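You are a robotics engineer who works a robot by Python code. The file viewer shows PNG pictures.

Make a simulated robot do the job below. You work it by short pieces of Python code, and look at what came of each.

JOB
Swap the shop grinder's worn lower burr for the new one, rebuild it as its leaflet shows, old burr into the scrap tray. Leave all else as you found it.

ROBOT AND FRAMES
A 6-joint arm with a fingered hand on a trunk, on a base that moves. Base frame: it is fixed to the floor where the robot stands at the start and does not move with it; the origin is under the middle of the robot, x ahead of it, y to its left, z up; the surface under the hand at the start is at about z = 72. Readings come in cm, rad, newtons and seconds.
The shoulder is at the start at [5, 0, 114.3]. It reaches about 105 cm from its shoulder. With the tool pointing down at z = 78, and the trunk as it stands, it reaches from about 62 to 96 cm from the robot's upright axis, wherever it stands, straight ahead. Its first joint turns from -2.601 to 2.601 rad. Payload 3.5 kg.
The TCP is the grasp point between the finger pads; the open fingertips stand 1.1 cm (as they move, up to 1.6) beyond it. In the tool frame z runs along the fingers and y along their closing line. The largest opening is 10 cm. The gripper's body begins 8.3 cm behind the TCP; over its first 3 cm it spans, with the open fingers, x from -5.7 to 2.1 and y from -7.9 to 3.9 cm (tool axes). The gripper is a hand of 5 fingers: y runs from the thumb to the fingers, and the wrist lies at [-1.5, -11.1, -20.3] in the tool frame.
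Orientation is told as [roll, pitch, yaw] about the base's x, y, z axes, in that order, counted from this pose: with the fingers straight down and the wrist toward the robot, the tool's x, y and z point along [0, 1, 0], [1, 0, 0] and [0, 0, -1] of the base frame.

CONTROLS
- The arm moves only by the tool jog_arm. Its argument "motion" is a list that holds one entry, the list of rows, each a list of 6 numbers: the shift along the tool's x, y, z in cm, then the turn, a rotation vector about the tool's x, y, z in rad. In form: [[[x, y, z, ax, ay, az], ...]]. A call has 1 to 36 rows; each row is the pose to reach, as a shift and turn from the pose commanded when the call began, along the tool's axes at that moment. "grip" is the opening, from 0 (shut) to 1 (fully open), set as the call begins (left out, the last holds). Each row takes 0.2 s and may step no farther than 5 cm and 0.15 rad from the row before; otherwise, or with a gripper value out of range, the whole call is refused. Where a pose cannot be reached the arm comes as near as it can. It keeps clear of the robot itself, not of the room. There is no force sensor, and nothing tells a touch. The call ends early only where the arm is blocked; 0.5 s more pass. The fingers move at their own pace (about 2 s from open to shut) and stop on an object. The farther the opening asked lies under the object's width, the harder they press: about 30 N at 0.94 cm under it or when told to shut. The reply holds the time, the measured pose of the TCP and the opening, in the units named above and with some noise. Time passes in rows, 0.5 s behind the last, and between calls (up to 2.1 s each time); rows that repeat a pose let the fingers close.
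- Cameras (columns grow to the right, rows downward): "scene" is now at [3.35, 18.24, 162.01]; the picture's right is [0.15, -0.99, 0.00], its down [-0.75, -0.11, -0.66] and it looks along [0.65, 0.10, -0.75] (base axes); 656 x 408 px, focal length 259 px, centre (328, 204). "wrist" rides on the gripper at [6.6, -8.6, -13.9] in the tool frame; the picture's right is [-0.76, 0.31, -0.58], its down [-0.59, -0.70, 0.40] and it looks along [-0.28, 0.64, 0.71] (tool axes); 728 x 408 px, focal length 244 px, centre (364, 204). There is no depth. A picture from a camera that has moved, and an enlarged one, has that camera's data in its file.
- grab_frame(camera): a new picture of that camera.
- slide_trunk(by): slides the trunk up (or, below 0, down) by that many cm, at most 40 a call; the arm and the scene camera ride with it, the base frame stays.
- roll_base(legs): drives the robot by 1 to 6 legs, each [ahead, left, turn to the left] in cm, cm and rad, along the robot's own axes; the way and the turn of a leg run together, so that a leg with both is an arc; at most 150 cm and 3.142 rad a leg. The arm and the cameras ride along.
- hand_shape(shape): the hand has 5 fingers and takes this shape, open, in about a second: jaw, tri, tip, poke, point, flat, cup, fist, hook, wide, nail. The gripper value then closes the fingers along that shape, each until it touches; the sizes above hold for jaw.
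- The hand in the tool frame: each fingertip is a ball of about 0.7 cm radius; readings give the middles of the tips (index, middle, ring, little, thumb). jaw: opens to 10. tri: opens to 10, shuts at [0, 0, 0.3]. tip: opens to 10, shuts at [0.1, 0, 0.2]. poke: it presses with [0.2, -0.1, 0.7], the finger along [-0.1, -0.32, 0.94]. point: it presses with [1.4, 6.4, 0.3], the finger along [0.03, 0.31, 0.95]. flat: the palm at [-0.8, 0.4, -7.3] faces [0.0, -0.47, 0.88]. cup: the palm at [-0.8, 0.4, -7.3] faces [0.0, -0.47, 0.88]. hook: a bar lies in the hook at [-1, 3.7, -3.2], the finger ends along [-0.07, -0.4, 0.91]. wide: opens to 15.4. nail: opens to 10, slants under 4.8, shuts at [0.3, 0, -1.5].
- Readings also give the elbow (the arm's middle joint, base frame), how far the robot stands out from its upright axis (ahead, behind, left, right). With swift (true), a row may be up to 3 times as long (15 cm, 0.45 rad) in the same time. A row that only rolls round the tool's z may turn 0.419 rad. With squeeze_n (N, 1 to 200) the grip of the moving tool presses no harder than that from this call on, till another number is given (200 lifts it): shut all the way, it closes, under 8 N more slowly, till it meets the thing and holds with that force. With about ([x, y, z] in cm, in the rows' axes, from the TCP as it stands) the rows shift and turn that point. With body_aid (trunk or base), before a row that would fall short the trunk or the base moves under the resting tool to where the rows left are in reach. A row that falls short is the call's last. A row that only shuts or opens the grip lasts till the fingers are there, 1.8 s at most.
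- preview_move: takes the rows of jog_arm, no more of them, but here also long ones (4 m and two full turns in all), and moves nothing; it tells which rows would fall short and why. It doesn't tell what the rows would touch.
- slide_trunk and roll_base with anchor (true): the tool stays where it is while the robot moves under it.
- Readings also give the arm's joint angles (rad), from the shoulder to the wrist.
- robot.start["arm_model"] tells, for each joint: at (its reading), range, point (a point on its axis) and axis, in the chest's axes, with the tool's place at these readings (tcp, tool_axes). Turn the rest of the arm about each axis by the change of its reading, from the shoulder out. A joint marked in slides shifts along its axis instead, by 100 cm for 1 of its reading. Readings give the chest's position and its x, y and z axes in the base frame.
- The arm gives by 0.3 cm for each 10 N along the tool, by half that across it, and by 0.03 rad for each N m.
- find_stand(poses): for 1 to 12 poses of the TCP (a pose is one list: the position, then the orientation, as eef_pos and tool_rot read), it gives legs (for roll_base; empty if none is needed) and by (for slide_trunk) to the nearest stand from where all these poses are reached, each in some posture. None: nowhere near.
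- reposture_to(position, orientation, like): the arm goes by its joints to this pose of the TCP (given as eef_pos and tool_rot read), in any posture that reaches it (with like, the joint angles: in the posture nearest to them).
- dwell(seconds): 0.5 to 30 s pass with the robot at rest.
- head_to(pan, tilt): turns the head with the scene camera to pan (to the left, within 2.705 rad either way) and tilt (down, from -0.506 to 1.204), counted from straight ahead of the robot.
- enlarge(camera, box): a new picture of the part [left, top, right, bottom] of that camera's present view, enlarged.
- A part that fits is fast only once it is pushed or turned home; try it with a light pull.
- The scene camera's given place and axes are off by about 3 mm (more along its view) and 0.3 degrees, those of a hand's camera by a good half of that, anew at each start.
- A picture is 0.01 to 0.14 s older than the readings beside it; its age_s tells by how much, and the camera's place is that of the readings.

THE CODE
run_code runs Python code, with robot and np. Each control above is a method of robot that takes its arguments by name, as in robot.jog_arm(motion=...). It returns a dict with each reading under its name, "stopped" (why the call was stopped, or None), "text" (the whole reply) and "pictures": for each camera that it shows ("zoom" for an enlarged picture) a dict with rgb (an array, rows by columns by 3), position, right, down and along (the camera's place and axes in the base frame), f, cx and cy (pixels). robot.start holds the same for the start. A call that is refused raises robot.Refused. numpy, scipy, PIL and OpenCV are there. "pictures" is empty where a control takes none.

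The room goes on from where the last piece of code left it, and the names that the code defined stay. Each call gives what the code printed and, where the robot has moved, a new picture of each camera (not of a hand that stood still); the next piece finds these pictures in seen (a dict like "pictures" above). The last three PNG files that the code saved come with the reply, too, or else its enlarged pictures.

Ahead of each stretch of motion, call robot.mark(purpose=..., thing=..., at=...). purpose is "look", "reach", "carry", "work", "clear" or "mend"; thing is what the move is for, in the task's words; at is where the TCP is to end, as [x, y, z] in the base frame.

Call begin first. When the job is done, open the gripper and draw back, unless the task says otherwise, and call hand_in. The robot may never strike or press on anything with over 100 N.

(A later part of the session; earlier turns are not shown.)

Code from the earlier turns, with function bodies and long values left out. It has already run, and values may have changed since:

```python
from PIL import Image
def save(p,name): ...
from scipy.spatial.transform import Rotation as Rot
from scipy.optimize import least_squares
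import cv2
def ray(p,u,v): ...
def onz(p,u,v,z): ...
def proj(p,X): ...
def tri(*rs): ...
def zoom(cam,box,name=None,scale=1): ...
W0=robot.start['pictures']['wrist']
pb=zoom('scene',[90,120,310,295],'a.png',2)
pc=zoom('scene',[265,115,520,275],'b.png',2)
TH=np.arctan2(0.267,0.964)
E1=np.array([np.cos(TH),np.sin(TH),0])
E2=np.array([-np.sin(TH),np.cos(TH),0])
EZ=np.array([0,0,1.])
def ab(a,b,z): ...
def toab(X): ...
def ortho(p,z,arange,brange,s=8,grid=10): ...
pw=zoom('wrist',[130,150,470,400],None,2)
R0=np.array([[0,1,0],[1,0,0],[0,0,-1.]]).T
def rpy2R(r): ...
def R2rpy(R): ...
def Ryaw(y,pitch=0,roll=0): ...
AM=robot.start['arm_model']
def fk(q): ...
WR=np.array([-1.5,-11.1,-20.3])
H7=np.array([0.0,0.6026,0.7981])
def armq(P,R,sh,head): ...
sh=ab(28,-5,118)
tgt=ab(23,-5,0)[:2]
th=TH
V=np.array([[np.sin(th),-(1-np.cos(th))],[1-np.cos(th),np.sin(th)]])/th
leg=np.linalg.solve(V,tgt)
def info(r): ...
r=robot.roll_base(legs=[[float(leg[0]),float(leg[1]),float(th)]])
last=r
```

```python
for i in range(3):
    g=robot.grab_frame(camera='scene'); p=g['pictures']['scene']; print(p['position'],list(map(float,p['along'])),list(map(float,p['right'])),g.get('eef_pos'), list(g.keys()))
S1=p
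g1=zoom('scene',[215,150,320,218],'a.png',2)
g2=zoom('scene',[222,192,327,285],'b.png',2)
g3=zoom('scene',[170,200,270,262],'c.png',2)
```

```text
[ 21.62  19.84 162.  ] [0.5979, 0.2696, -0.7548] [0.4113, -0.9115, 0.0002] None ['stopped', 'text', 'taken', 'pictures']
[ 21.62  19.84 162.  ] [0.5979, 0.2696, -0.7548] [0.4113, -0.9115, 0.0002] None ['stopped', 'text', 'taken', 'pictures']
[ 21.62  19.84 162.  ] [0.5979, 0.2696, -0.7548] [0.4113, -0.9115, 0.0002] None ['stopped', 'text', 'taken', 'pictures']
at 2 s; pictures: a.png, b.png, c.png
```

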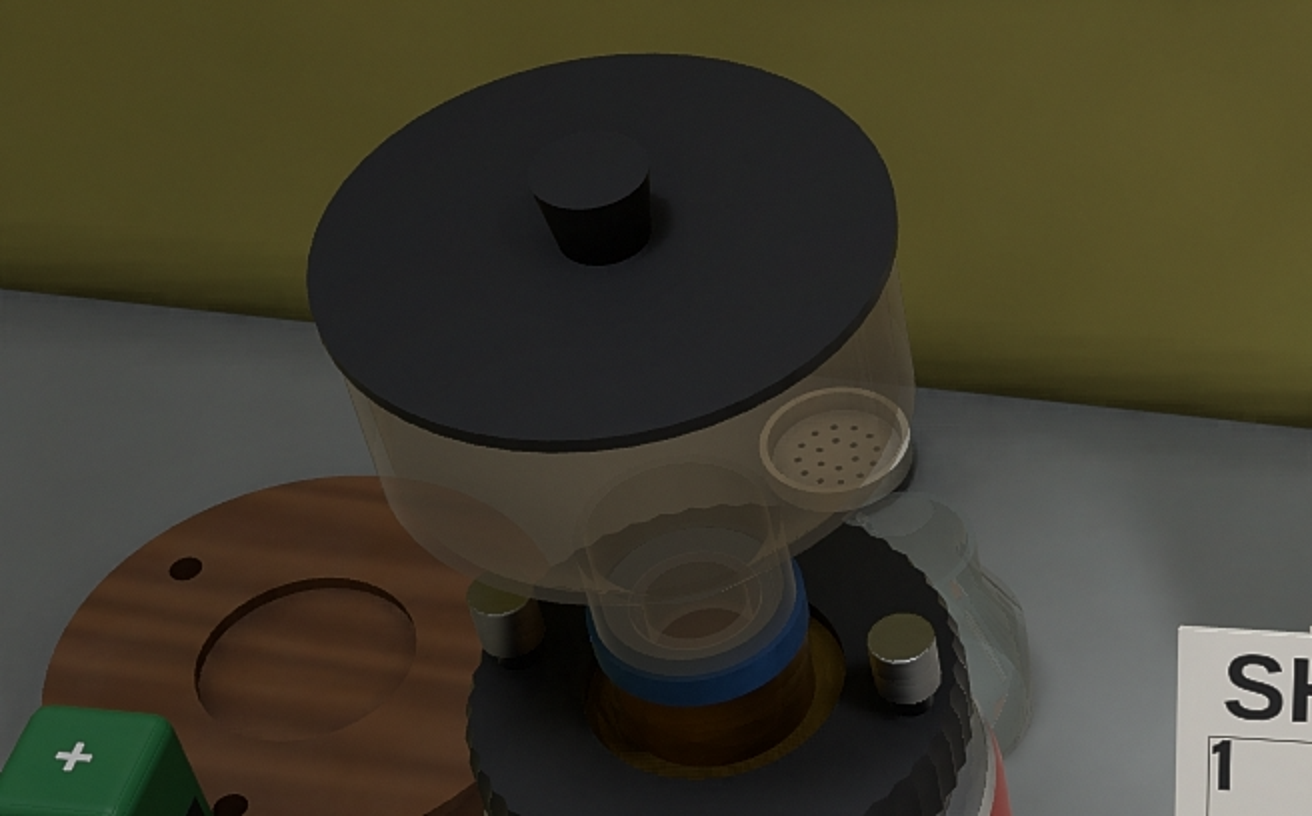

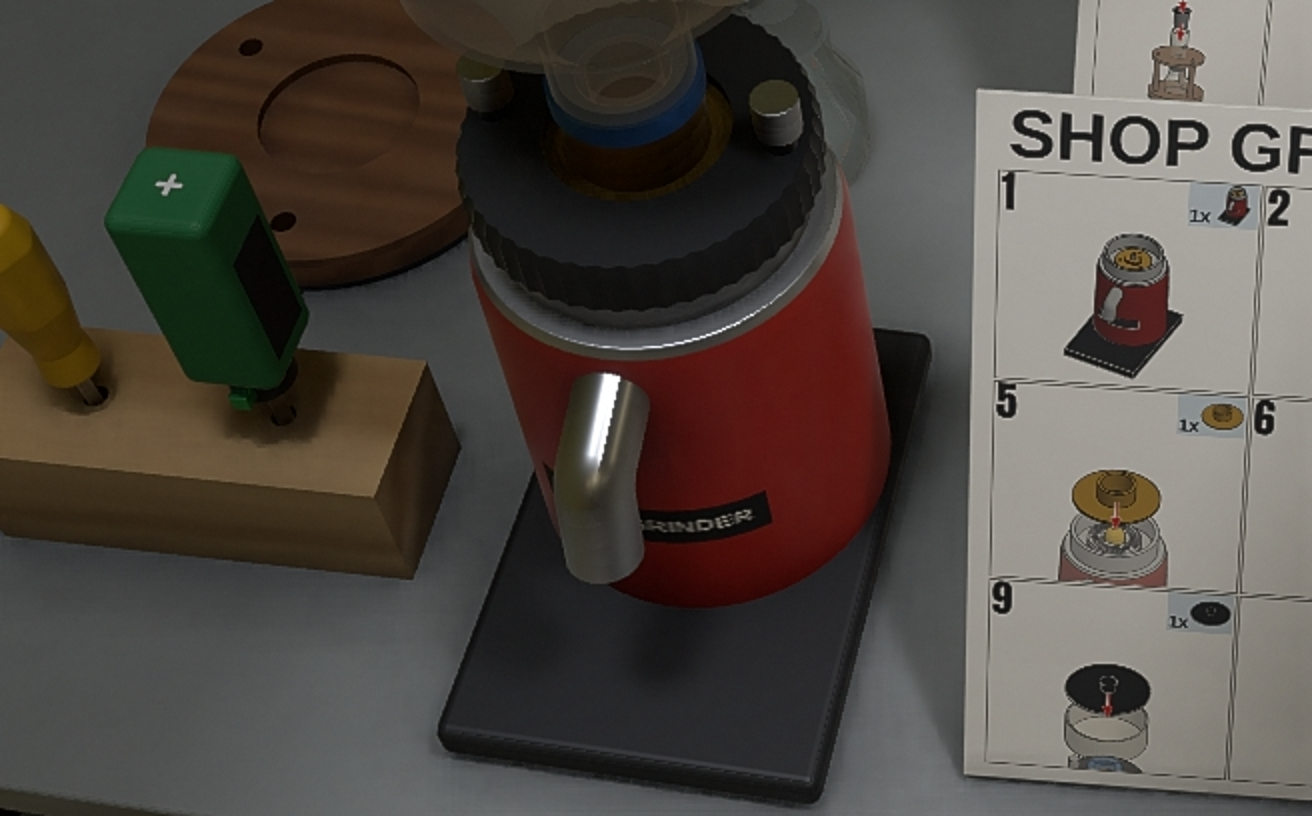

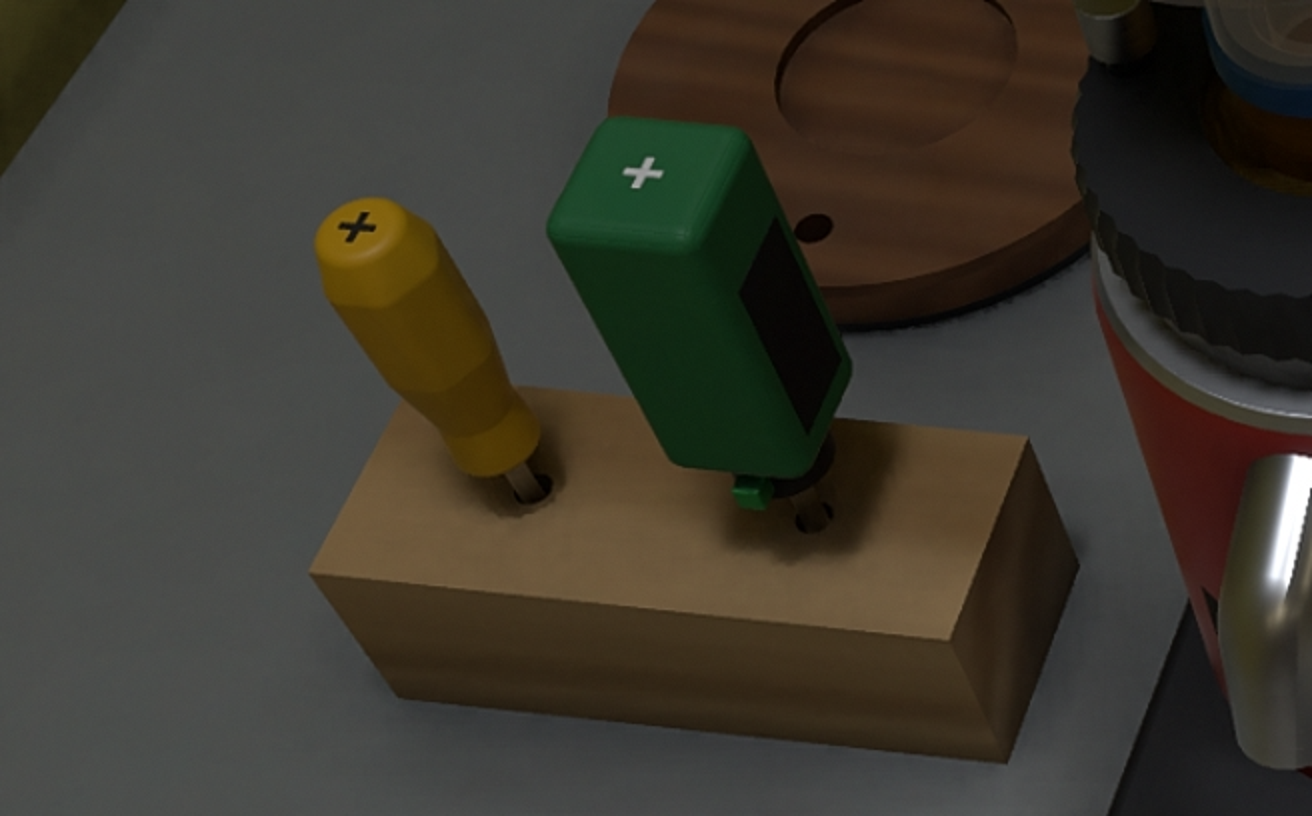

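```python
for nm,a,(pp,b) in [('knob',(776,95),(g1,(590,170))),('pegL',(761,278),(g1,(501,596))),('pegR',(911,264),(g1,(902,637))),('green',(606,368),(g3,(643,173))),('yel',(503,411),(g3,(357,227))),('gh',(681,492),(g3,(813,517))),('yh',(575,505),(g3,(533,489))),('blkFR',(764,563),(g3,(1007,763))),('blkFRt',(740,517),(g3,(949,640))),('blkFL',(540,590),(g3,(399,696))),('leafTL',(1007,242),(g2,(977,90))),('leafBL',(1062,581),(g2,(964,774)))]:
    X,e=tri(ray(pb,*a),ray(pp,*b)); print(nm,X,toab(X),np.round(e,3))
def circ(p,C,r,n=72,col=(255,0,0),im=None):
    t=np.linspace(0,2*np.pi,n,endpoint=False)
    uv=proj(p,np.array(C)+r*np.stack([np.cos(t),np.sin(t),0*t],-1))
    for u,v in uv: cv2.circle(im,(int(round(u*16-8)),int(round(v*16-8))),16,col,-1,cv2.LINE_AA,4)
def fitcirc(p,pts,z):
    X=np.array([onz(p,u,v,z) for u,v in pts])[:,:2]
    s=least_squares(lambda c:np.linalg.norm(X-c[:2],axis=1)-c[2],[*X.mean(0),3])
    return s.x,np.abs(s.fun).max()
lidpts=[(308,275),(350,190),(480,92),(650,54),(810,92),(885,175),(895,245),(850,318),(740,395),(560,440),(400,410),(325,335)]
for z in (111,112,113,114): print(z,fitcirc(g1,lidpts,z),onz(g1,590,170,z+2))
print(fitcirc(g2,[(612,585),(700,607),(790,585),(860,535),(889,460)],73.6))
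```

```text
knob [ 64.916  59.581 114.718] [ 78.464  40.092 114.718] [0.032 0.032]
pegL [63.818 65.503 98.262] [78.987 46.092 98.262] [0.048 0.048]
pegR [67.17  54.758 98.127] [79.349 34.842 98.127] [0.025 0.025]
green [56.526 75.928 94.191] [74.742 58.085 94.191] [0.037 0.037]
yel [53.417 83.942 91.343] [73.885 66.638 91.343] [0.029 0.029]
gh [56.188 75.551 78.891] [74.316 57.812 78.891] [0.026 0.026]
yh [53.764 83.985 78.517] [74.231 66.587 78.517] [0.091 0.091]
blkFR [54.404 69.484 71.992] [70.977 52.442 71.992] [0.079 0.079]
blkFRt [54.313 69.28  79.195] [70.835 52.269 79.195] [0.036 0.036]
blkFL [48.53  87.039 72.645] [70.002 70.927 72.645] [0.041 0.041]
leafTL [70.337 47.907 98.494] [80.572 27.395 98.494] [0.028 0.028]
leafBL [55.888 42.717 73.178] [65.263 26.25  73.178] [0.121 0.121]
111 (array([66.391, 60.992,  7.044]), np.float64(0.1535083119463847)) [ 66.505  61.069 113.   ]
112 (array([65.513, 60.185,  6.906]), np.float64(0.15049834505807347)) [ 65.589  60.227 114.   ]
113 (array([64.635, 59.378,  6.768]), np.float64(0.1474883781290126)) [ 64.673  59.386 115.   ]
114 (array([63.758, 58.571,  6.63 ]), np.float64(0.1444784112715487)) [ 63.757  58.544 116.   ]
(array([64.86 , 59.523,  7.72 ]), np.float64(0.11885815848890857))
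at 2 s; pictures: none, as the robot has not moved
```

```python
GX=np.array([64.9,59.55,0])
class St: pass
st=St(); st.P=np.array(last['eef_pos'],float); st.R=rpy2R(last['tool_rot']); st.last=last
HIST=[]
def meas(r=None):
    r=r or st.last
    return np.array(r['eef_pos'],float),rpy2R(r['tool_rot'])
def shoulder():
    r=st.last;return np.array(r['chest position'])+4.9*np.array(r['chest axes'][0])
def W(P,yaw=None,pitch=0,roll=0,R=None,v=4.8,w=0.145,b=4):
    """waypoint; v,w = limits per row on the way to it; b = blend radius at it"""
    if R is None: R=st.R if yaw is None else Ryaw(yaw,pitch,roll)
    return dict(P=np.array(P,float),R=R,v=v,w=w,b=b)
def plan(wps,acc=0.4):
    pts=[dict(P=st.P,R=st.R,b=0)]+wps
    X=[np.r_[p['P'],R2rpy(p['R'])] for p in pts]
    for i in range(1,len(X)):
        X[i][5]=X[i-1][5]+(X[i][5]-X[i-1][5]+np.pi)%(2*np.pi)-np.pi
    def ln(d): return max(np.linalg.norm(d[:3]),np.linalg.norm(d[3:])*33)
    D=[X[0]];V=[];Wl=[]
    def add(x,p): D.append(x);V.append(p['v']);Wl.append(p['w'])
    for i in range(1,len(X)):
        L=ln(X[i]-X[i-1])
        if L<1e-6: continue
        if i<len(X)-1:
            L2=max(ln(X[i+1]-X[i]),1e-6); b1=min(pts[i]['b'],L*.5); b2=min(pts[i]['b'],L2*.5)
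            A=X[i]+(X[i-1]-X[i])*b1/L; B=X[i]+(X[i+1]-X[i])*b2/L2
        else: A=X[i];B=None
        s=D[-1]
        if ln(A-s)>1e-6:
            for t in np.linspace(0,1,max(8,int(ln(A-s)*5)))[1:]: add(s+(A-s)*t,pts[i])
        if B is not None and ln(B-A)>1e-6:
            for t in np.linspace(0,1,30)[1:]: add((1-t)**2*A+2*t*(1-t)*X[i]+t*t*B,pts[i] if t<.6 else pts[i+1])
    D=np.array(D)
    if len(D)<2: return [(wps[-1]['P'],wps[-1]['R'])]
    Rs=Rot.from_euler('xyz',D[:,3:])
    dp=np.linalg.norm(np.diff(D[:,:3],axis=0),axis=1); dr=(Rs[1:]*Rs[:-1].inv()).magnitude()
    ds=np.maximum(np.maximum(dp/4.8,dr/0.145),1e-9)
    lim=np.minimum(1,ds/np.maximum(np.maximum(dp/np.array(V),dr/np.array(Wl)),1e-12))
    u=np.r_[0,np.minimum(lim[1:],lim[:-1]),0]
    for i in range(len(ds)): u[i+1]=min(u[i+1],np.sqrt(u[i]**2+2*acc*ds[i]))
    for i in range(len(ds)-1,-1,-1): u[i]=min(u[i],np.sqrt(u[i+1]**2+2*acc*ds[i]))
    T=np.r_[0,np.cumsum(2*ds/np.maximum(u[1:]+u[:-1],1e-9))]
    n=max(1,int(np.ceil(T[-1]-1e-6))); out=[]
    for t in np.linspace(0,T[-1],n+1)[1:]:
        x=np.array([np.interp(t,T,D[:,k]) for k in range(6)]); out.append((x[:3],rpy2R(x[3:])))
    return out
def torows(poses):
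    return [[float(v) for v in np.r_[st.R.T@(P-st.P),Rot.from_matrix(st.R.T@R).as_rotvec()]] for P,R in poses]
def check(poses,verbose=False):
    sh=shoulder();q=[armq(P,R,sh,TH) for P,R in poses]
    print('rows',len(poses),'L %.1f..%.1f'%(min(a['L'] for a in q),max(a['L'] for a in q)),'bend %.2f..%.2f'%(min(a['bend'] for a in q),max(a['bend'] for a in q)),'el %.2f..%.2f'%(min(a['el'] for a in q),max(a['el'] for a in q)))
def preview(wps,**k):
    ps=plan(wps,**k);check(ps); r=robot.preview_move(motion=[torows(ps[:36])]); print(r['text']); return r
def run(poses,grip=None,sq=None,sync=False,quiet=False,**kw):
    assert len(poses)<=36,len(poses)
    if grip is not None: kw['grip']=float(grip)
    if sq is not None: kw['squeeze_n']=sq
    r=robot.jog_arm(motion=[torows(poses)],**kw); st.last=r
    st.P,st.R=np.array(poses[-1][0],float),poses[-1][1]
    P,R=meas(r); e=P-st.P; er=Rot.from_matrix(R@st.R.T).as_rotvec()
    HIST.append((st.P.copy(),st.R.copy(),P,R,r['finger_gap'],r['t']))
    if not quiet or r['stopped']: print('t',r['t'],'n',len(poses),'stop',r['stopped'],'pos',P,'rpy',r['tool_rot'],'gap',r['finger_gap'],'err',e,er)
    if r['stopped']: print(r['text'])
    if sync: st.P,st.R=P,R
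    return r
def go(wps,grip=None,sq=None,sync=False,acc=0.4,pre=0,post=0,**kw):
    if isinstance(wps,dict): wps=[wps]
    ps=[(st.P,st.R)]*pre+plan(wps,acc); ps+=[ps[-1]]*post
    return run(ps,grip,sq,sync,**kw)
def grip(g,sq=None,n=1,**kw): return run([(st.P,st.R)]*n,g,sq,**kw)
def shape(s):
    r=robot.hand_shape(shape=s); st.last=r; print('t',r['t'],s,r['finger_gap'],r['fingertips'],r['eef_pos']); return r
def at(C,z): return np.array([C[0],C[1],z],float)
def mark(p,t,P): robot.mark(purpose=p,thing=t,at=[round(float(v),1) for v in P])
YG=TH+np.pi/2
wps=[W(ab(92,18,128),1.1,b=20),W(at(GX,122),YG-0.2)]
preview(wps)
```

```text
rows 16 L 66.1..72.6 bend 1.50..1.54 el 0.44..0.56
every row is in reach
fingertips at the last pose, as now bent (base frame): [[63.7, 64.9, 122.3], [65.4, 65.2, 121.9], [67.1, 65.3, 122.3], [68.6, 65.0, 124.4], [65.1, 53.6, 121.9]]
at 2 s; pictures: scene, wrist
```

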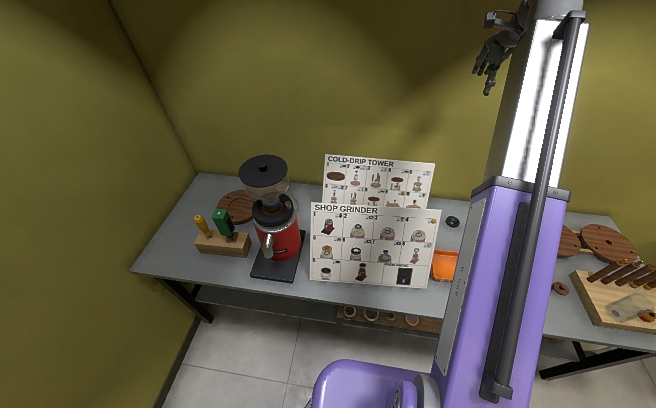

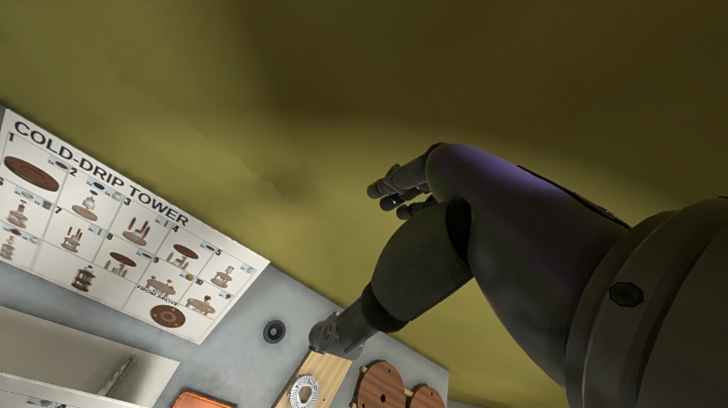

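```python
mark('reach','hopper lid',at(GX,114))
shape('tri')
go([W(ab(92,18,128),1.1,b=20),W(at(GX,120),YG-0.2)],grip=0.55,sync=True)
print(st.last['text'])
```

```text
t 3.1 tri 10.0 [[0.85, 5.46, -0.04], [-0.94, 5.68, 0.37], [-2.43, -1.5, -3.49], [-3.44, -1.34, -4.02], [-0.08, -5.75, 0.32]] [99.79, 11.41, 132.68]
t 7.4 n 16 stop None pos [ 64.66  59.3  120.21] rpy [-0.001, -0.005, 1.638] gap 5.69 err [-0.24 -0.25  0.21] [ 0.005 -0.001 -0.003]
t: 7.4
eef_pos: [64.66, 59.3, 120.21]
tool_rot: [-0.001, -0.005, 1.638]
finger_gap: 5.69
shape: tri
fingertips: [[0.88, 3.45, 0.38], [-0.83, 3.48, 0.42], [-2.32, -1.63, -4.06], [-3.32, -1.65, -4.9], [0.05, -3.45, 0.34]]
joint angles: [-0.59, 1.984, 0.0, 0.173, 0.44, -1.494, -0.698]
elbow: [61.03, 41.05, 136.57]
joints allow a turn about the tool's z of: [2.269, -0.349]
trunk travel left (down, up): [-63.8, 7.2]
robot x, y, heading: [23.3, 1.37, 0.278]
stands out: [62.0, 35.2, 51.0, 31.0]
chest position: [23.11, 1.6, 114.2]
chest axes: [[0.9633, 0.2684, -0.0006], [-0.2684, 0.9633, -0.0015], [0.0001, 0.0016, 1.0]]
head pan, tilt: [0.152, 0.853]
at 7 s; pictures: scene, wrist
```

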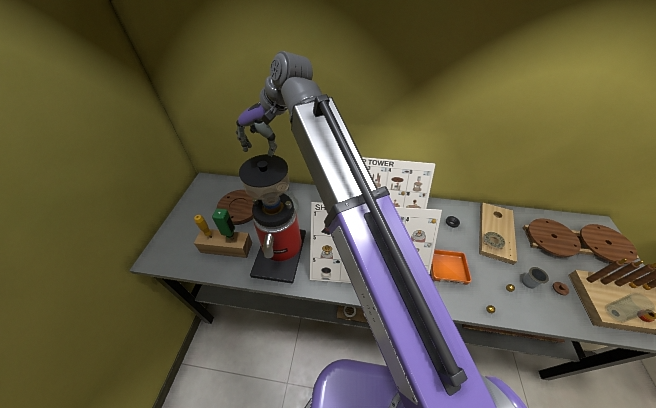

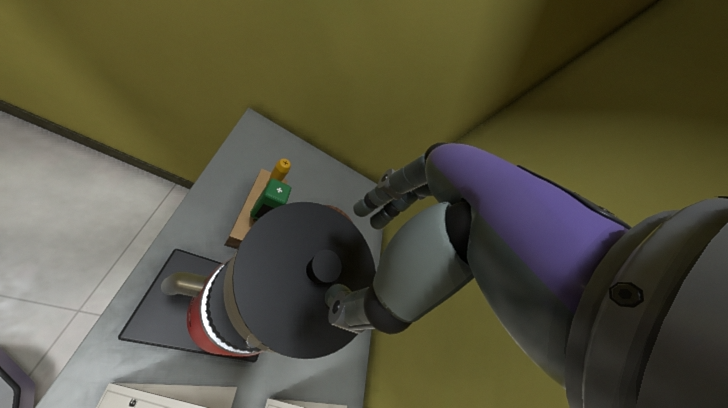

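```python
w1=zoom('wrist',[210,185,400,365],'a.png',2)
s1=zoom('scene',[205,105,325,205],'b.png',2)
sR=zoom('scene',[420,190,620,335],None,2)
Image.fromarray(ortho(sR,72,(55,118),(-85,-10),12)).save('c.png')
```

```text
at 7 s; pictures: a.png, b.png, c.png
```

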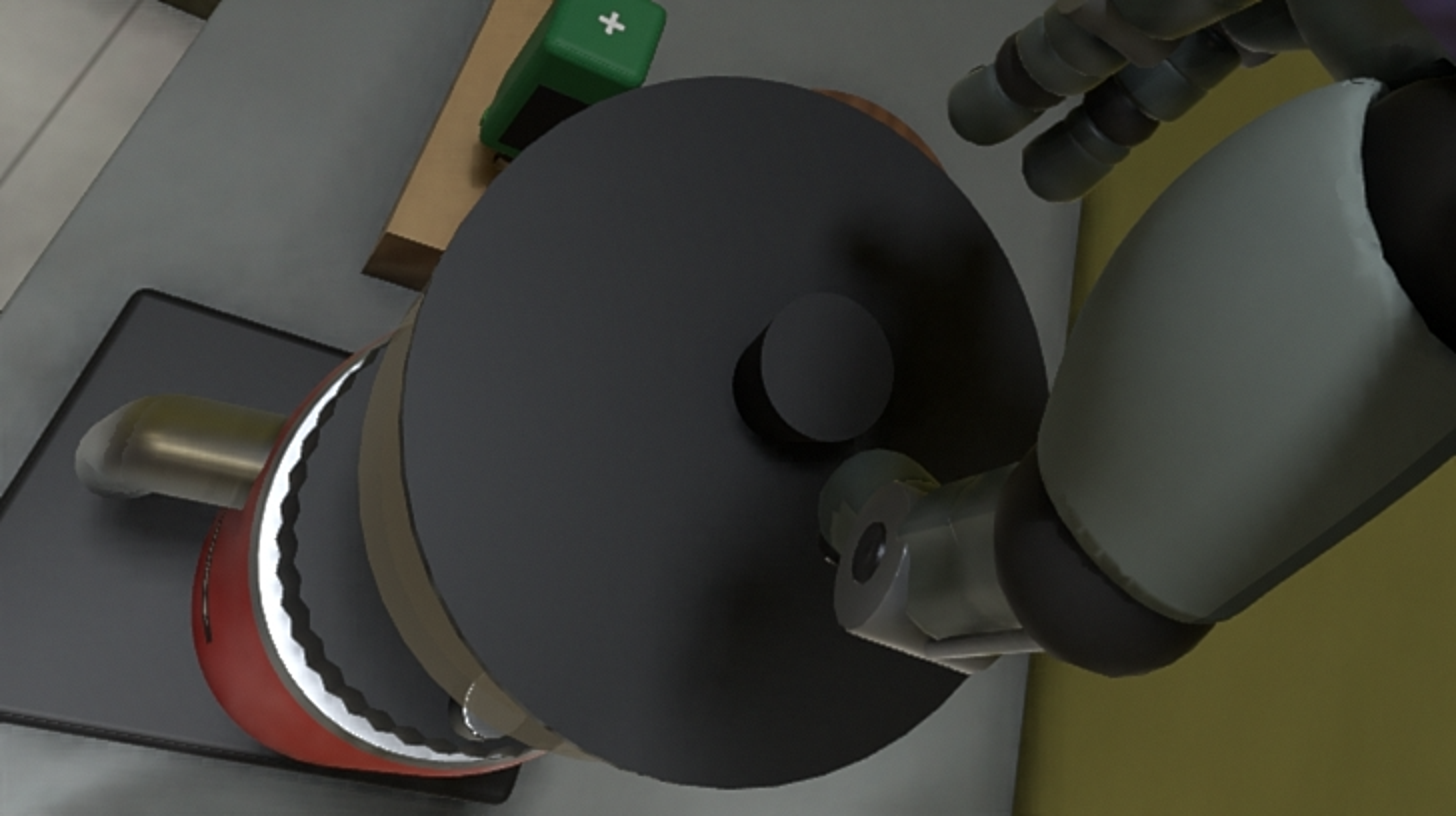

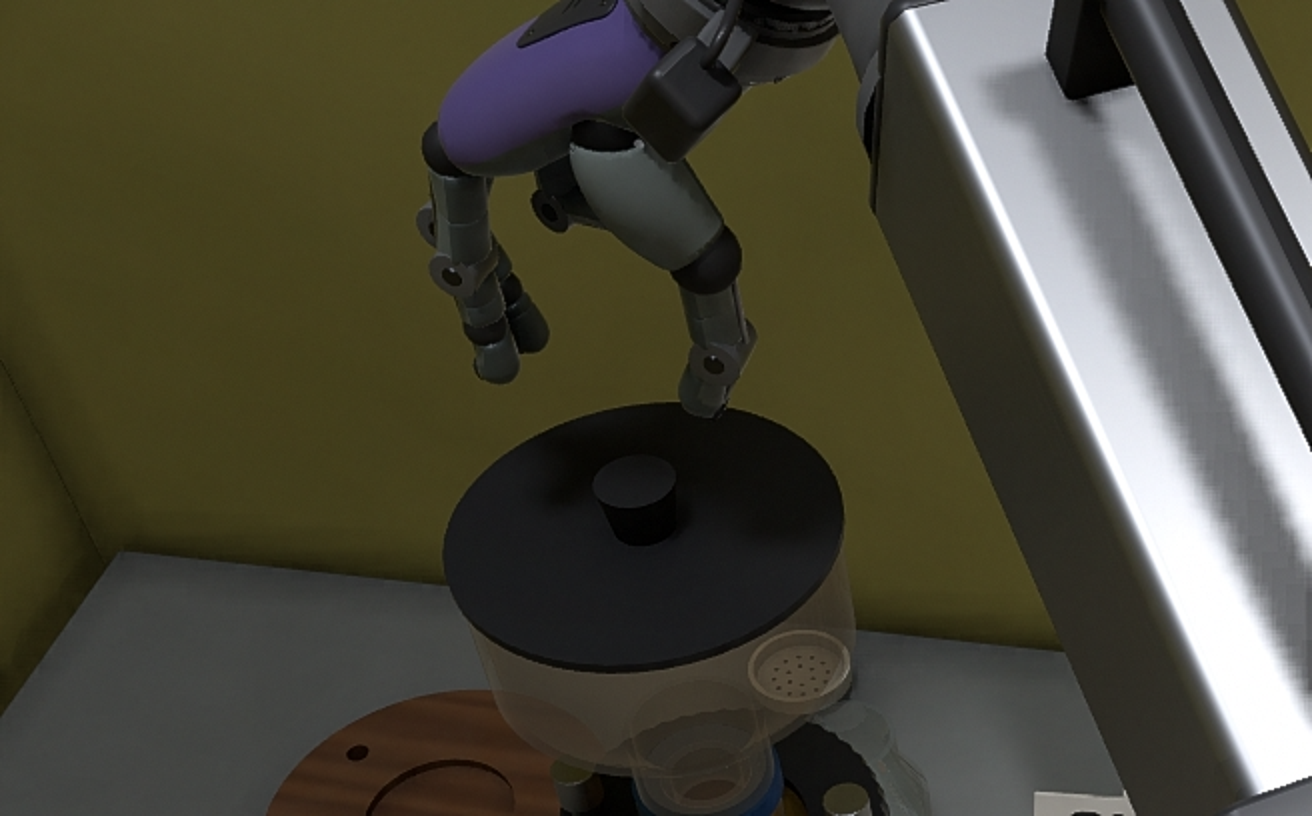

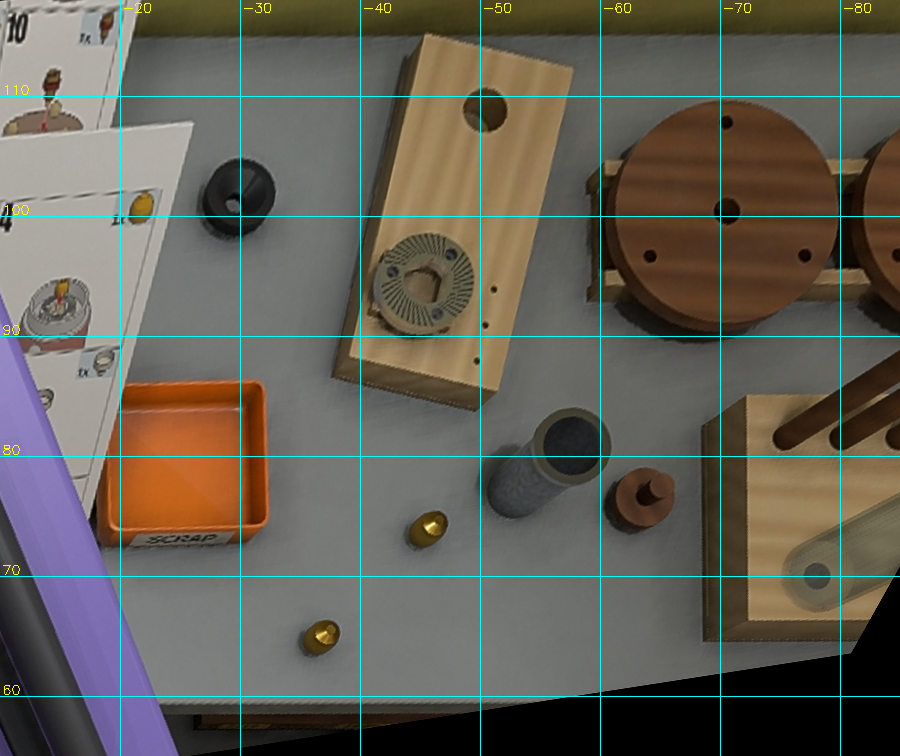

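```python
print(tri(ray(w1,827,367),ray(s1,635,481)))
print(tri(ray(w1,611,23),ray(g3,643,173)))
def fitcirc3(views,c0,r0,fixz=None):
    """views: list of (p,pts); horizontal circle; pixel-ish residuals"""
    def res(x):
        z=x[3] if fixz is None else fixz;o=[]
        for p,pts in views:
            for u,v in pts: o.append(np.linalg.norm(onz(p,u,v,z)[:2]-x[:2])-x[2])
        return o
    s=least_squares(res,[c0[0],c0[1],r0]+([c0[2]] if fixz is None else []))
    return s.x,np.abs(s.fun).max()
def edgefit(p,C,r,arc=(0,2*np.pi),n=90,span=6,sign=0,chan=None,thr=0.8):
    """edge points near the projected circle"""
    img=p['rgb'].astype(np.float32)
    img=cv2.GaussianBlur(img,(0,0),1.2)
    t=np.linspace(arc[0],arc[1],n,endpoint=False);out=[]
    e=np.stack([np.cos(t),np.sin(t),0*t],-1)
    uv=proj(p,np.array(C)+r*e); tg=proj(p,np.array(C)+r*np.stack([np.cos(t+.01),np.sin(t+.01),0*t],-1))-uv
    ro=proj(p,np.array(C)+(r+.05)*e)-uv
    for q,g,o in zip(uv,tg,ro):
        nn=np.array([g[1],-g[0]]);nn/=np.linalg.norm(nn)
        if nn@o<0: nn=-nn
        s=np.arange(-span,span+.01,.25);xy=(q+s[:,None]*nn-.5).astype(np.float32)
        if xy.min()<1 or xy[:,0].max()>img.shape[1]-2 or xy[:,1].max()>img.shape[0]-2: continue
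        pr=np.stack([__import__('scipy.ndimage').ndimage.map_coordinates(img[...,k],[xy[:,1],xy[:,0]],order=1) for k in range(3)],-1)
        d=np.gradient(pr,axis=0)*4
        m=np.linalg.norm(d,axis=1) if sign==0 else sign*d.sum(1)
        m=np.convolve(m,np.ones(5)/5,'same');k=int(np.argmax(m))
        if m[k]>thr and 2<k<len(s)-3: out.append(tuple(q+s[k]*nn))
    return out
lw=[(720,76),(560,125),(450,240),(405,420),(450,605),(600,760),(730,787),(900,732),(1030,320),(940,165)]
ls=[(444,560),(480,478),(600,414),(760,416),(830,470),(840,540),(770,620),(610,665),(490,632)]
print(fitcirc3([(w1,lw),(s1,ls)],at(GX,112.7),6.8))
print(fitcirc(w1,[(762,360),(820,293),(892,375),(830,441),(785,420),(870,310)],114.7))
P,R=meas()
for nm,tp in zip('imrlt',st.last['fingertips']): print(nm,proj(w1,P+R@tp),proj(s1,P+R@tp))
```

```text
(array([ 64.883,  59.638, 114.776]), [0.03411299272631647, 0.03411299272628091])
(array([56.43 , 75.865, 94.365]), [0.10252669184117842, 0.10252669184117268])
(array([ 64.839,  59.653,   6.896, 112.777]), np.float64(0.23520786043876996))
(array([64.918, 59.792,  1.426]), np.float64(0.04739033145242155))
i [983.848 116.596] [502.074 359.075]
m [1055.51   171.577] [529.766 329.935]
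r [1252.804  423.731] [665.351 219.924]
l [1360.394  453.96 ] [677.084 179.626]
t [872.938 514.543] [703.026 390.533]
at 7 s; pictures: none, as the robot has not moved
```

```python
GX=np.array([64.87,59.65,0])
go(W(at(GX,114.1),YG-0.2,v=3))
grip(0,sq=15)
print(st.last['fingertips'])
LIDG=meas()
mark('carry','hopper lid',ab(65.5,-25.5,75))
go(W(at(GX,117),v=1.0))
print(st.last['fingertips'])
s=zoom('scene',[205,115,335,235],'a.png',2)
```

```text
t 8.7 n 4 stop None pos [ 64.91  59.73 114.11] rpy [-0.001, 0.006, 1.645] gap 5.71 err [0.04 0.08 0.01] [-0.006 -0.001  0.004]
t 9.5 n 1 stop None pos [ 64.76  59.77 114.13] rpy [-0.001, 0.006, 1.645] gap 3.24 err [-0.11  0.12  0.03] [-0.006 -0.001  0.004]
[[0.81, 2.15, 0.26], [-0.95, 2.02, 0.18], [-2.23, -1.93, -4.81], [-3.11, -1.71, -5.76], [0.21, -1.28, -0.12]]
t 10.7 n 4 stop None pos [ 64.86  59.68 117.05] rpy [-0.001, 0.006, 1.645] gap 2.43 err [-0.01  0.03  0.05] [-0.006 -0.001  0.004]
[[0.81, 2.0, 0.31], [-1.01, 1.83, 0.31], [-2.22, -2.02, -5.45], [-3.26, -1.61, -6.34], [0.13, -1.25, 0.09]]
at 11 s; pictures: scene, wrist, a.png
```

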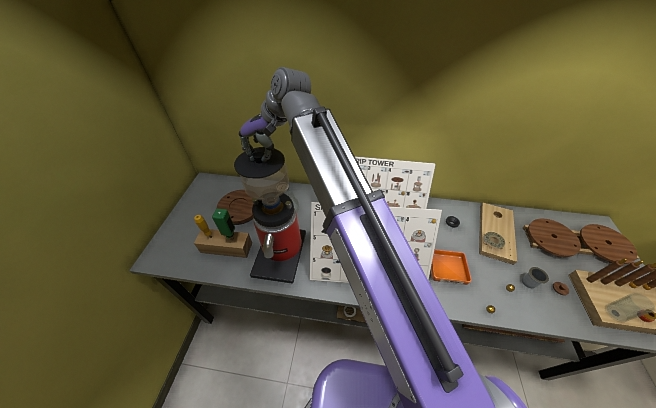

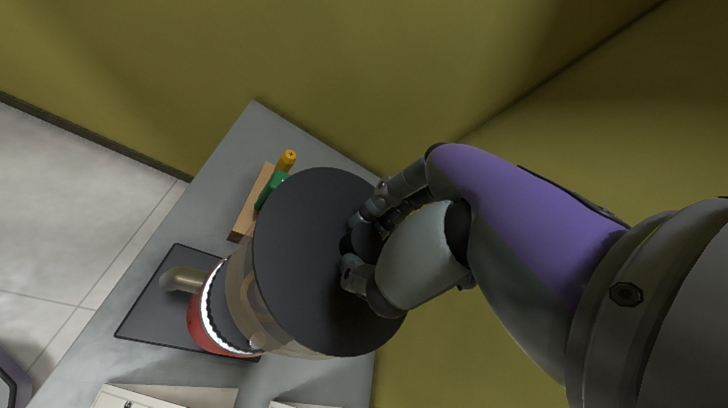

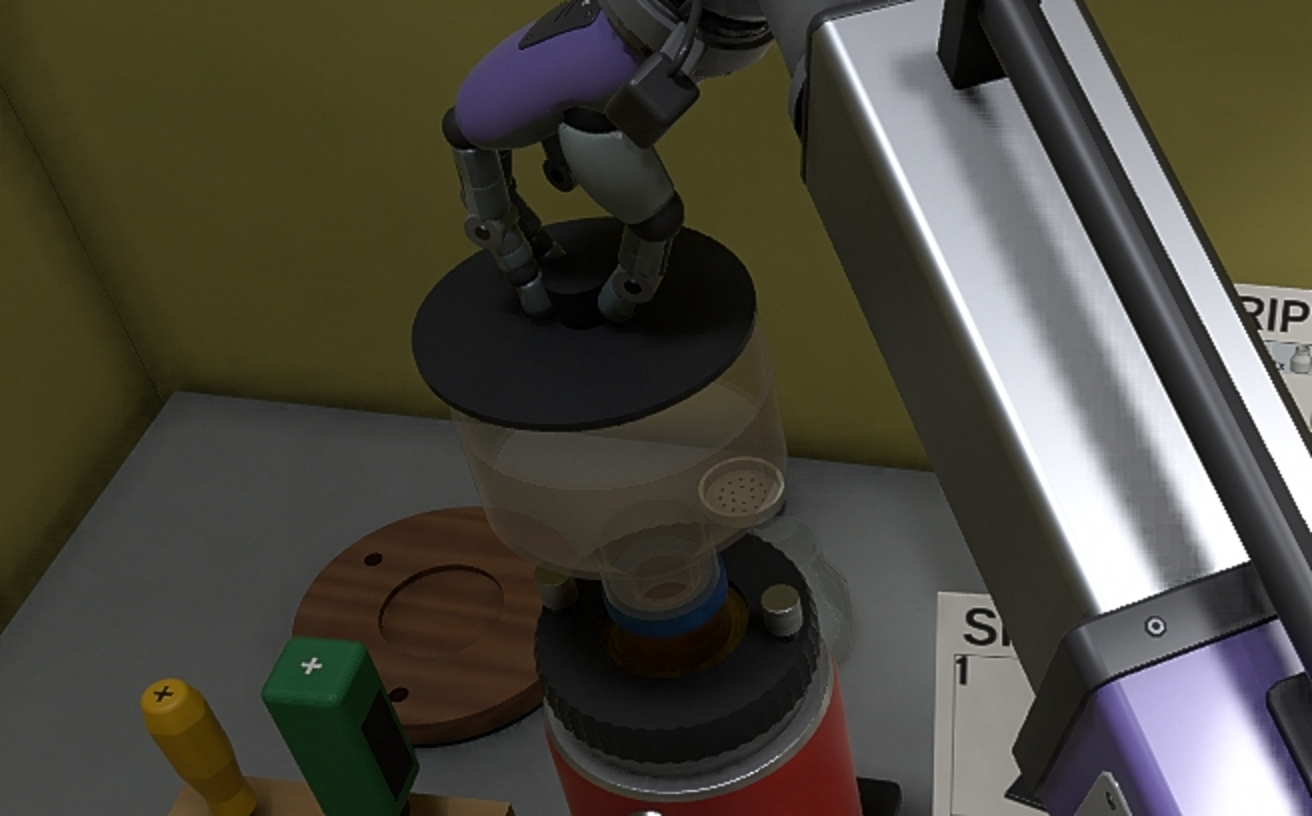

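```python
PL=ab(65.6,-25.8,0)
wps=[W(ab(80,30,117.5),b=8),W(ab(85,2,114),b=15),W(ab(76,-26,104),b=14),W(at(PL,86),b=8),W(at(PL,78),b=1),W(at(PL,75.6),v=1.2)]
r=preview(wps)
if 'every row' in r['text']:
    go(wps)
    zoom('scene',[415,235,545,335],'a.png',2)
```

```text
rows 25 L 50.7..64.3 bend 1.46..1.91 el -0.35..0.39
would fall short: row 7, 8, 9, 10, 11, 12, 13, 14, 15, 16, 17, 18, 19, 20, 21, 22, 23, 24, 25 (row 7: the arm would meet the robot's body; short by 3.5 cm and 0.0 rad; another posture of the arm reaches the last pose; with body_aid the robot looks for a place from which the rows are in reach)
fingertips at the last pose, as now bent (base frame): [[69.4, -5.5, 75.5], [71.1, -5.5, 75.5], [72.8, -9.1, 81.3], [73.6, -8.8, 82.1], [70.3, -8.6, 75.7]]
at 11 s; pictures: scene, wrist
```

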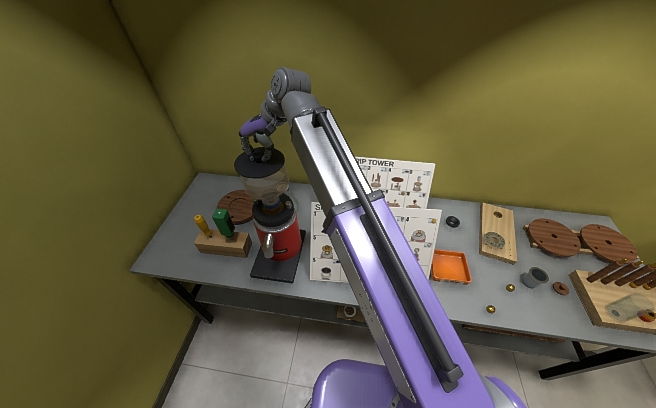

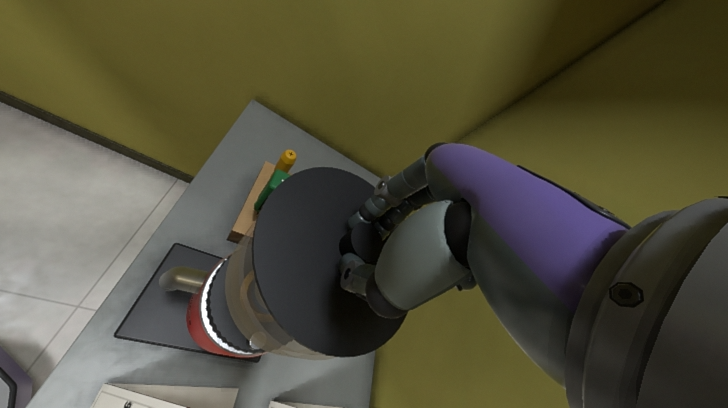

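```python
import re
def chestT():
    r=st.last;return np.array(r['chest position'],float),np.array(r['chest axes'],float).T
def ik(P,R,q0=None,dz=0):
    c,A=chestT(); c=c+[0,0,dz]; Pc=A.T@(P-c);Rc=A.T@R
    q0=np.array(st.last['joint angles'] if q0 is None else q0,float); idx=[0,1,3,4,5,6]
    def res(x):
        q=q0.copy();q[idx]=x;p,r=fk(q);return np.r_[(p-Pc)/30,Rot.from_matrix(r@Rc.T).as_rotvec()]
    s=least_squares(res,q0[idx]);q=q0.copy();q[idx]=s.x;return q
def firstshort(poses):
    t=robot.preview_move(motion=[torows(poses)])['text']
    if 'every row' in t: return None,''
    m=re.search(r'\(row (\d+): ([^;]*)',t);return int(m.group(1))-1,m.group(2)
print(ik(st.P,st.R),st.last['joint angles'])
az=1.01
for z in (117,105,95,85,75):
    for sg in (1,-1):
        ps=[(at(GX,z),Ryaw(az+0.3))]+[(at(GX,z),Ryaw(az+sg*d)) for d in np.arange(0.0,3.01,0.1)]
        k,why=firstshort(ps)
        q=None
        for P,R in ps[:k]: q=ik(P,R,q)
        print(z,sg,'last ok d',None if k is None else round((k-2)*.1,1),why,q)
```

```text
[-0.589  1.936  0.     0.166  0.441 -1.456 -0.722] [-0.593, 1.939, 0.0, 0.166, 0.436, -1.459, -0.723]
117 1 last ok d 1.0 the arm would meet the robot's body [-0.56   1.917  0.     0.201  0.592 -1.625 -1.056]
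117 -1 last ok d 1.7 joint 5 at its end (1 is at the shoulder) [-0.885  1.897  0.     0.242 -0.687 -1.994  1.587]
105 1 last ok d 1.1 the arm would meet the robot's body [-0.557  1.74   0.     0.181  0.616 -1.535 -1.239]
105 -1 last ok d 2.0 joint 5 at its end (1 is at the shoulder) [-0.872  1.725  0.     0.245 -0.601 -2.026  1.946]
95 1 last ok d 2.2 joint 5 at its end (1 is at the shoulder) [-0.616  1.585  0.     0.281  0.508 -2.006 -2.204]
95 -1 last ok d 2.2 joint 5 at its end (1 is at the shoulder) [-0.857  1.586  0.     0.256 -0.507 -2.005  2.201]
85 1 last ok d 2.6 joint 5 at its end (1 is at the shoulder) [-0.667  1.458  0.     0.308  0.31  -2.029 -2.616]
85 -1 last ok d 2.5 joint 5 at its end (1 is at the shoulder) [-0.827  1.455  0.     0.286 -0.354 -1.999  2.53 ]
75 1 last ok d None  [-0.723  1.336  0.     0.332  0.083 -1.976 -3.008]
75 -1 last ok d 2.5 joint 3, 5, 6 at its end (1 is at the shoulder) [-0.827  1.328  0.     0.304 -0.337 -1.88   2.577]
at 11 s; pictures: scene, wrist
```

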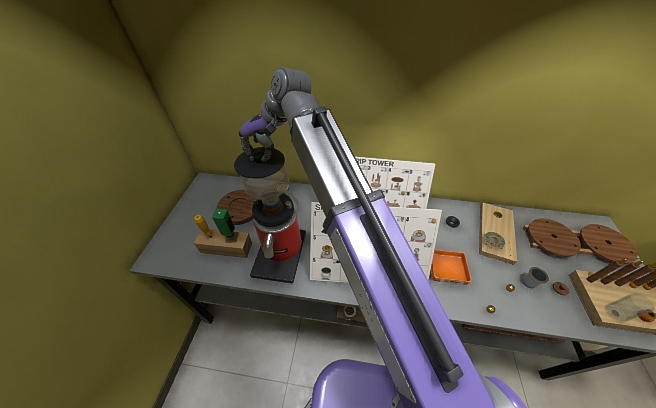

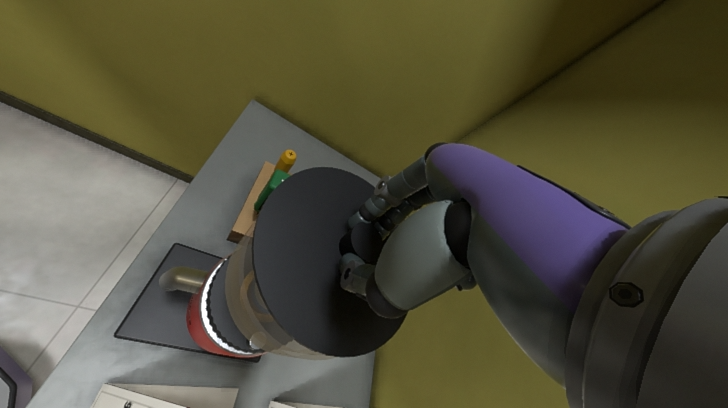

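```python
r=robot.slide_trunk(by=6.5,anchor=True); st.last=r; info(r)
st.P,st.R=meas()
wps=[W(ab(80,30,117),1.55,b=8),W(ab(85,2,111),1.25,b=15),W(ab(77,-26,102),1.2,b=14),W(at(PL,86),1.35,b=8),W(at(PL,78),1.35,b=1),W(at(PL,75.6),1.35,v=1.2)]
r=preview(wps)
if 'every row' in r['text']:
    go(wps)
    zoom('scene',[415,225,545,325],'a.png',2)
```

```text
t 12.4 stopped None pos [64.89, 59.72, 117.02] ab [ 78.476  40.233 117.02 ] rot [-0.001, 0.006, 1.645] gap 2.42 
 q [-0.593, 1.843, 0.0, 0.147, 0.443, -1.374, -0.763] chest [23.33, 1.62, 120.53] robot [23.3, 1.37, 0.278]
rows 24 L 49.0..62.2 bend 1.33..1.56 el -0.49..0.29
would fall short: row 14, 15, 16 (row 14: the arm would meet the robot's body; short by 4.4 cm and 0.0 rad; another posture of the arm reaches the last pose; with body_aid the robot looks for a place from which the rows are in reach)
fingertips at the last pose, as now bent (base frame): [[69.6, -5.2, 75.1], [71.2, -5.6, 75.1], [71.8, -9.7, 80.9], [72.7, -9.6, 81.7], [69.6, -8.4, 75.3]]
at 12 s; pictures: scene, wrist
```

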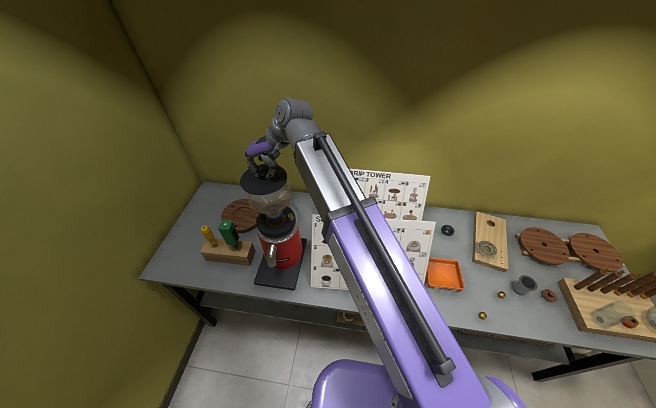

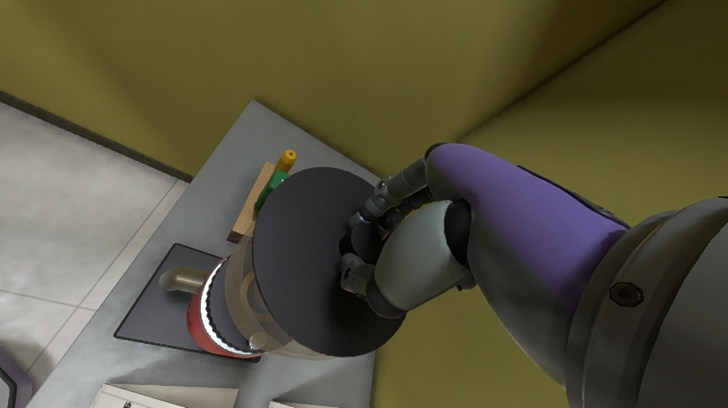

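```python
def ok(wps,**k):
    ps=plan(wps,**k); r=robot.preview_move(motion=[torows(ps[:36])]); good='every row' in r['text']
    if not good or len(ps)>36:
        check(ps);print(r['text'].split('\n')[0])
        q=None
        for i,(P,R) in enumerate(ps):
            q=ik(P,R,q);print(i+1,toab(P),q[3:])
    return good and len(ps)<=36
wps=[W(ab(80,30,117),1.55,b=8),W(ab(86,2,111),1.15,b=15),W(ab(80,-27,102),0.9,b=12),W(ab(67,-26,86),1.3,b=8),W(at(PL,78),1.3,b=1),W(at(PL,75.6),1.3,v=1.2)]
if ok(wps):
    go(wps)
    zoom('scene',[415,245,545,345],'a.png',2)
```

```text
t 18.4 n 25 stop None pos [70.03 -7.32 75.53] rpy [0.004, -0.006, 1.3] gap 2.22 err [-0.076  0.034 -0.07 ] [0.007 0.002 0.   ]
at 18 s; pictures: scene, wrist, a.png
```

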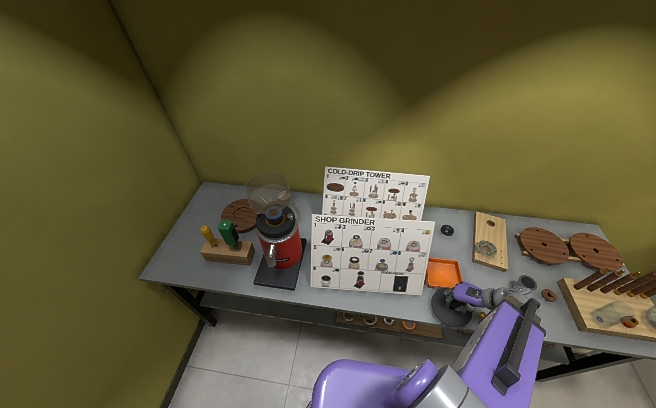

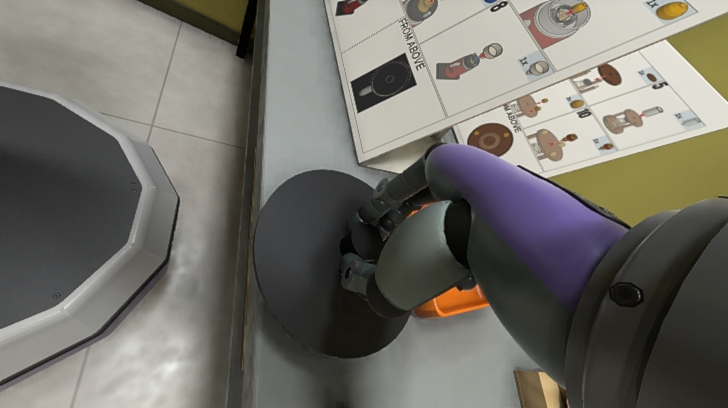

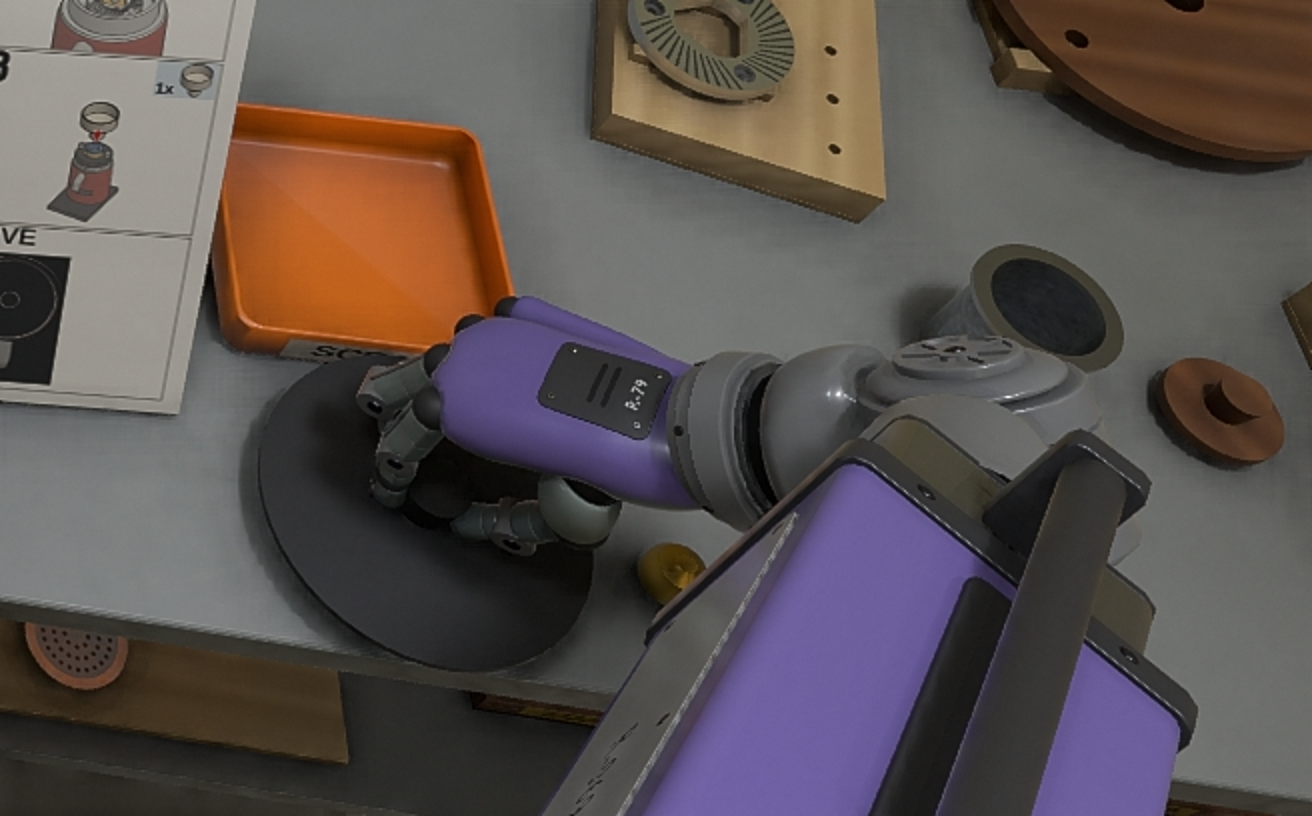

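```python
s=zoom('scene',[415,245,545,345],None,2); w=zoom('wrist',[230,150,450,375],'a.png',2)
def fitcircN(views,c0,r0,fixr=False):
    def res(x):
        n=np.array([x[3],x[4],1]);n/=np.linalg.norm(n);o=[];r=r0 if fixr else x[5]
        for p,pts in views:
            for u,v in pts:
                O,d=ray(p,u,v);X=O+d*((x[:3]-O)@n)/(d@n);o.append(np.linalg.norm(X-x[:3])-r)
        return o
    s=least_squares(res,[*c0,0,0]+([] if fixr else [r0]),loss='soft_l1',f_scale=.03)
    return s.x,np.percentile(np.abs(s.fun),80)
sp=[(259,460),(285,400),(330,360),(290,550),(360,625),(470,668),(545,650),(592,580)]
print(fitcirc(s,sp,74.2))
h=zoom('scene',[235,165,320,255],'b.png',2)
lf=zoom('wrist',[330,0,728,130],'c.png',2)
```

```text
(array([70.02 , -7.129,  6.879]), np.float64(0.2297030136042606))
at 18 s; pictures: a.png, b.png, c.png
```

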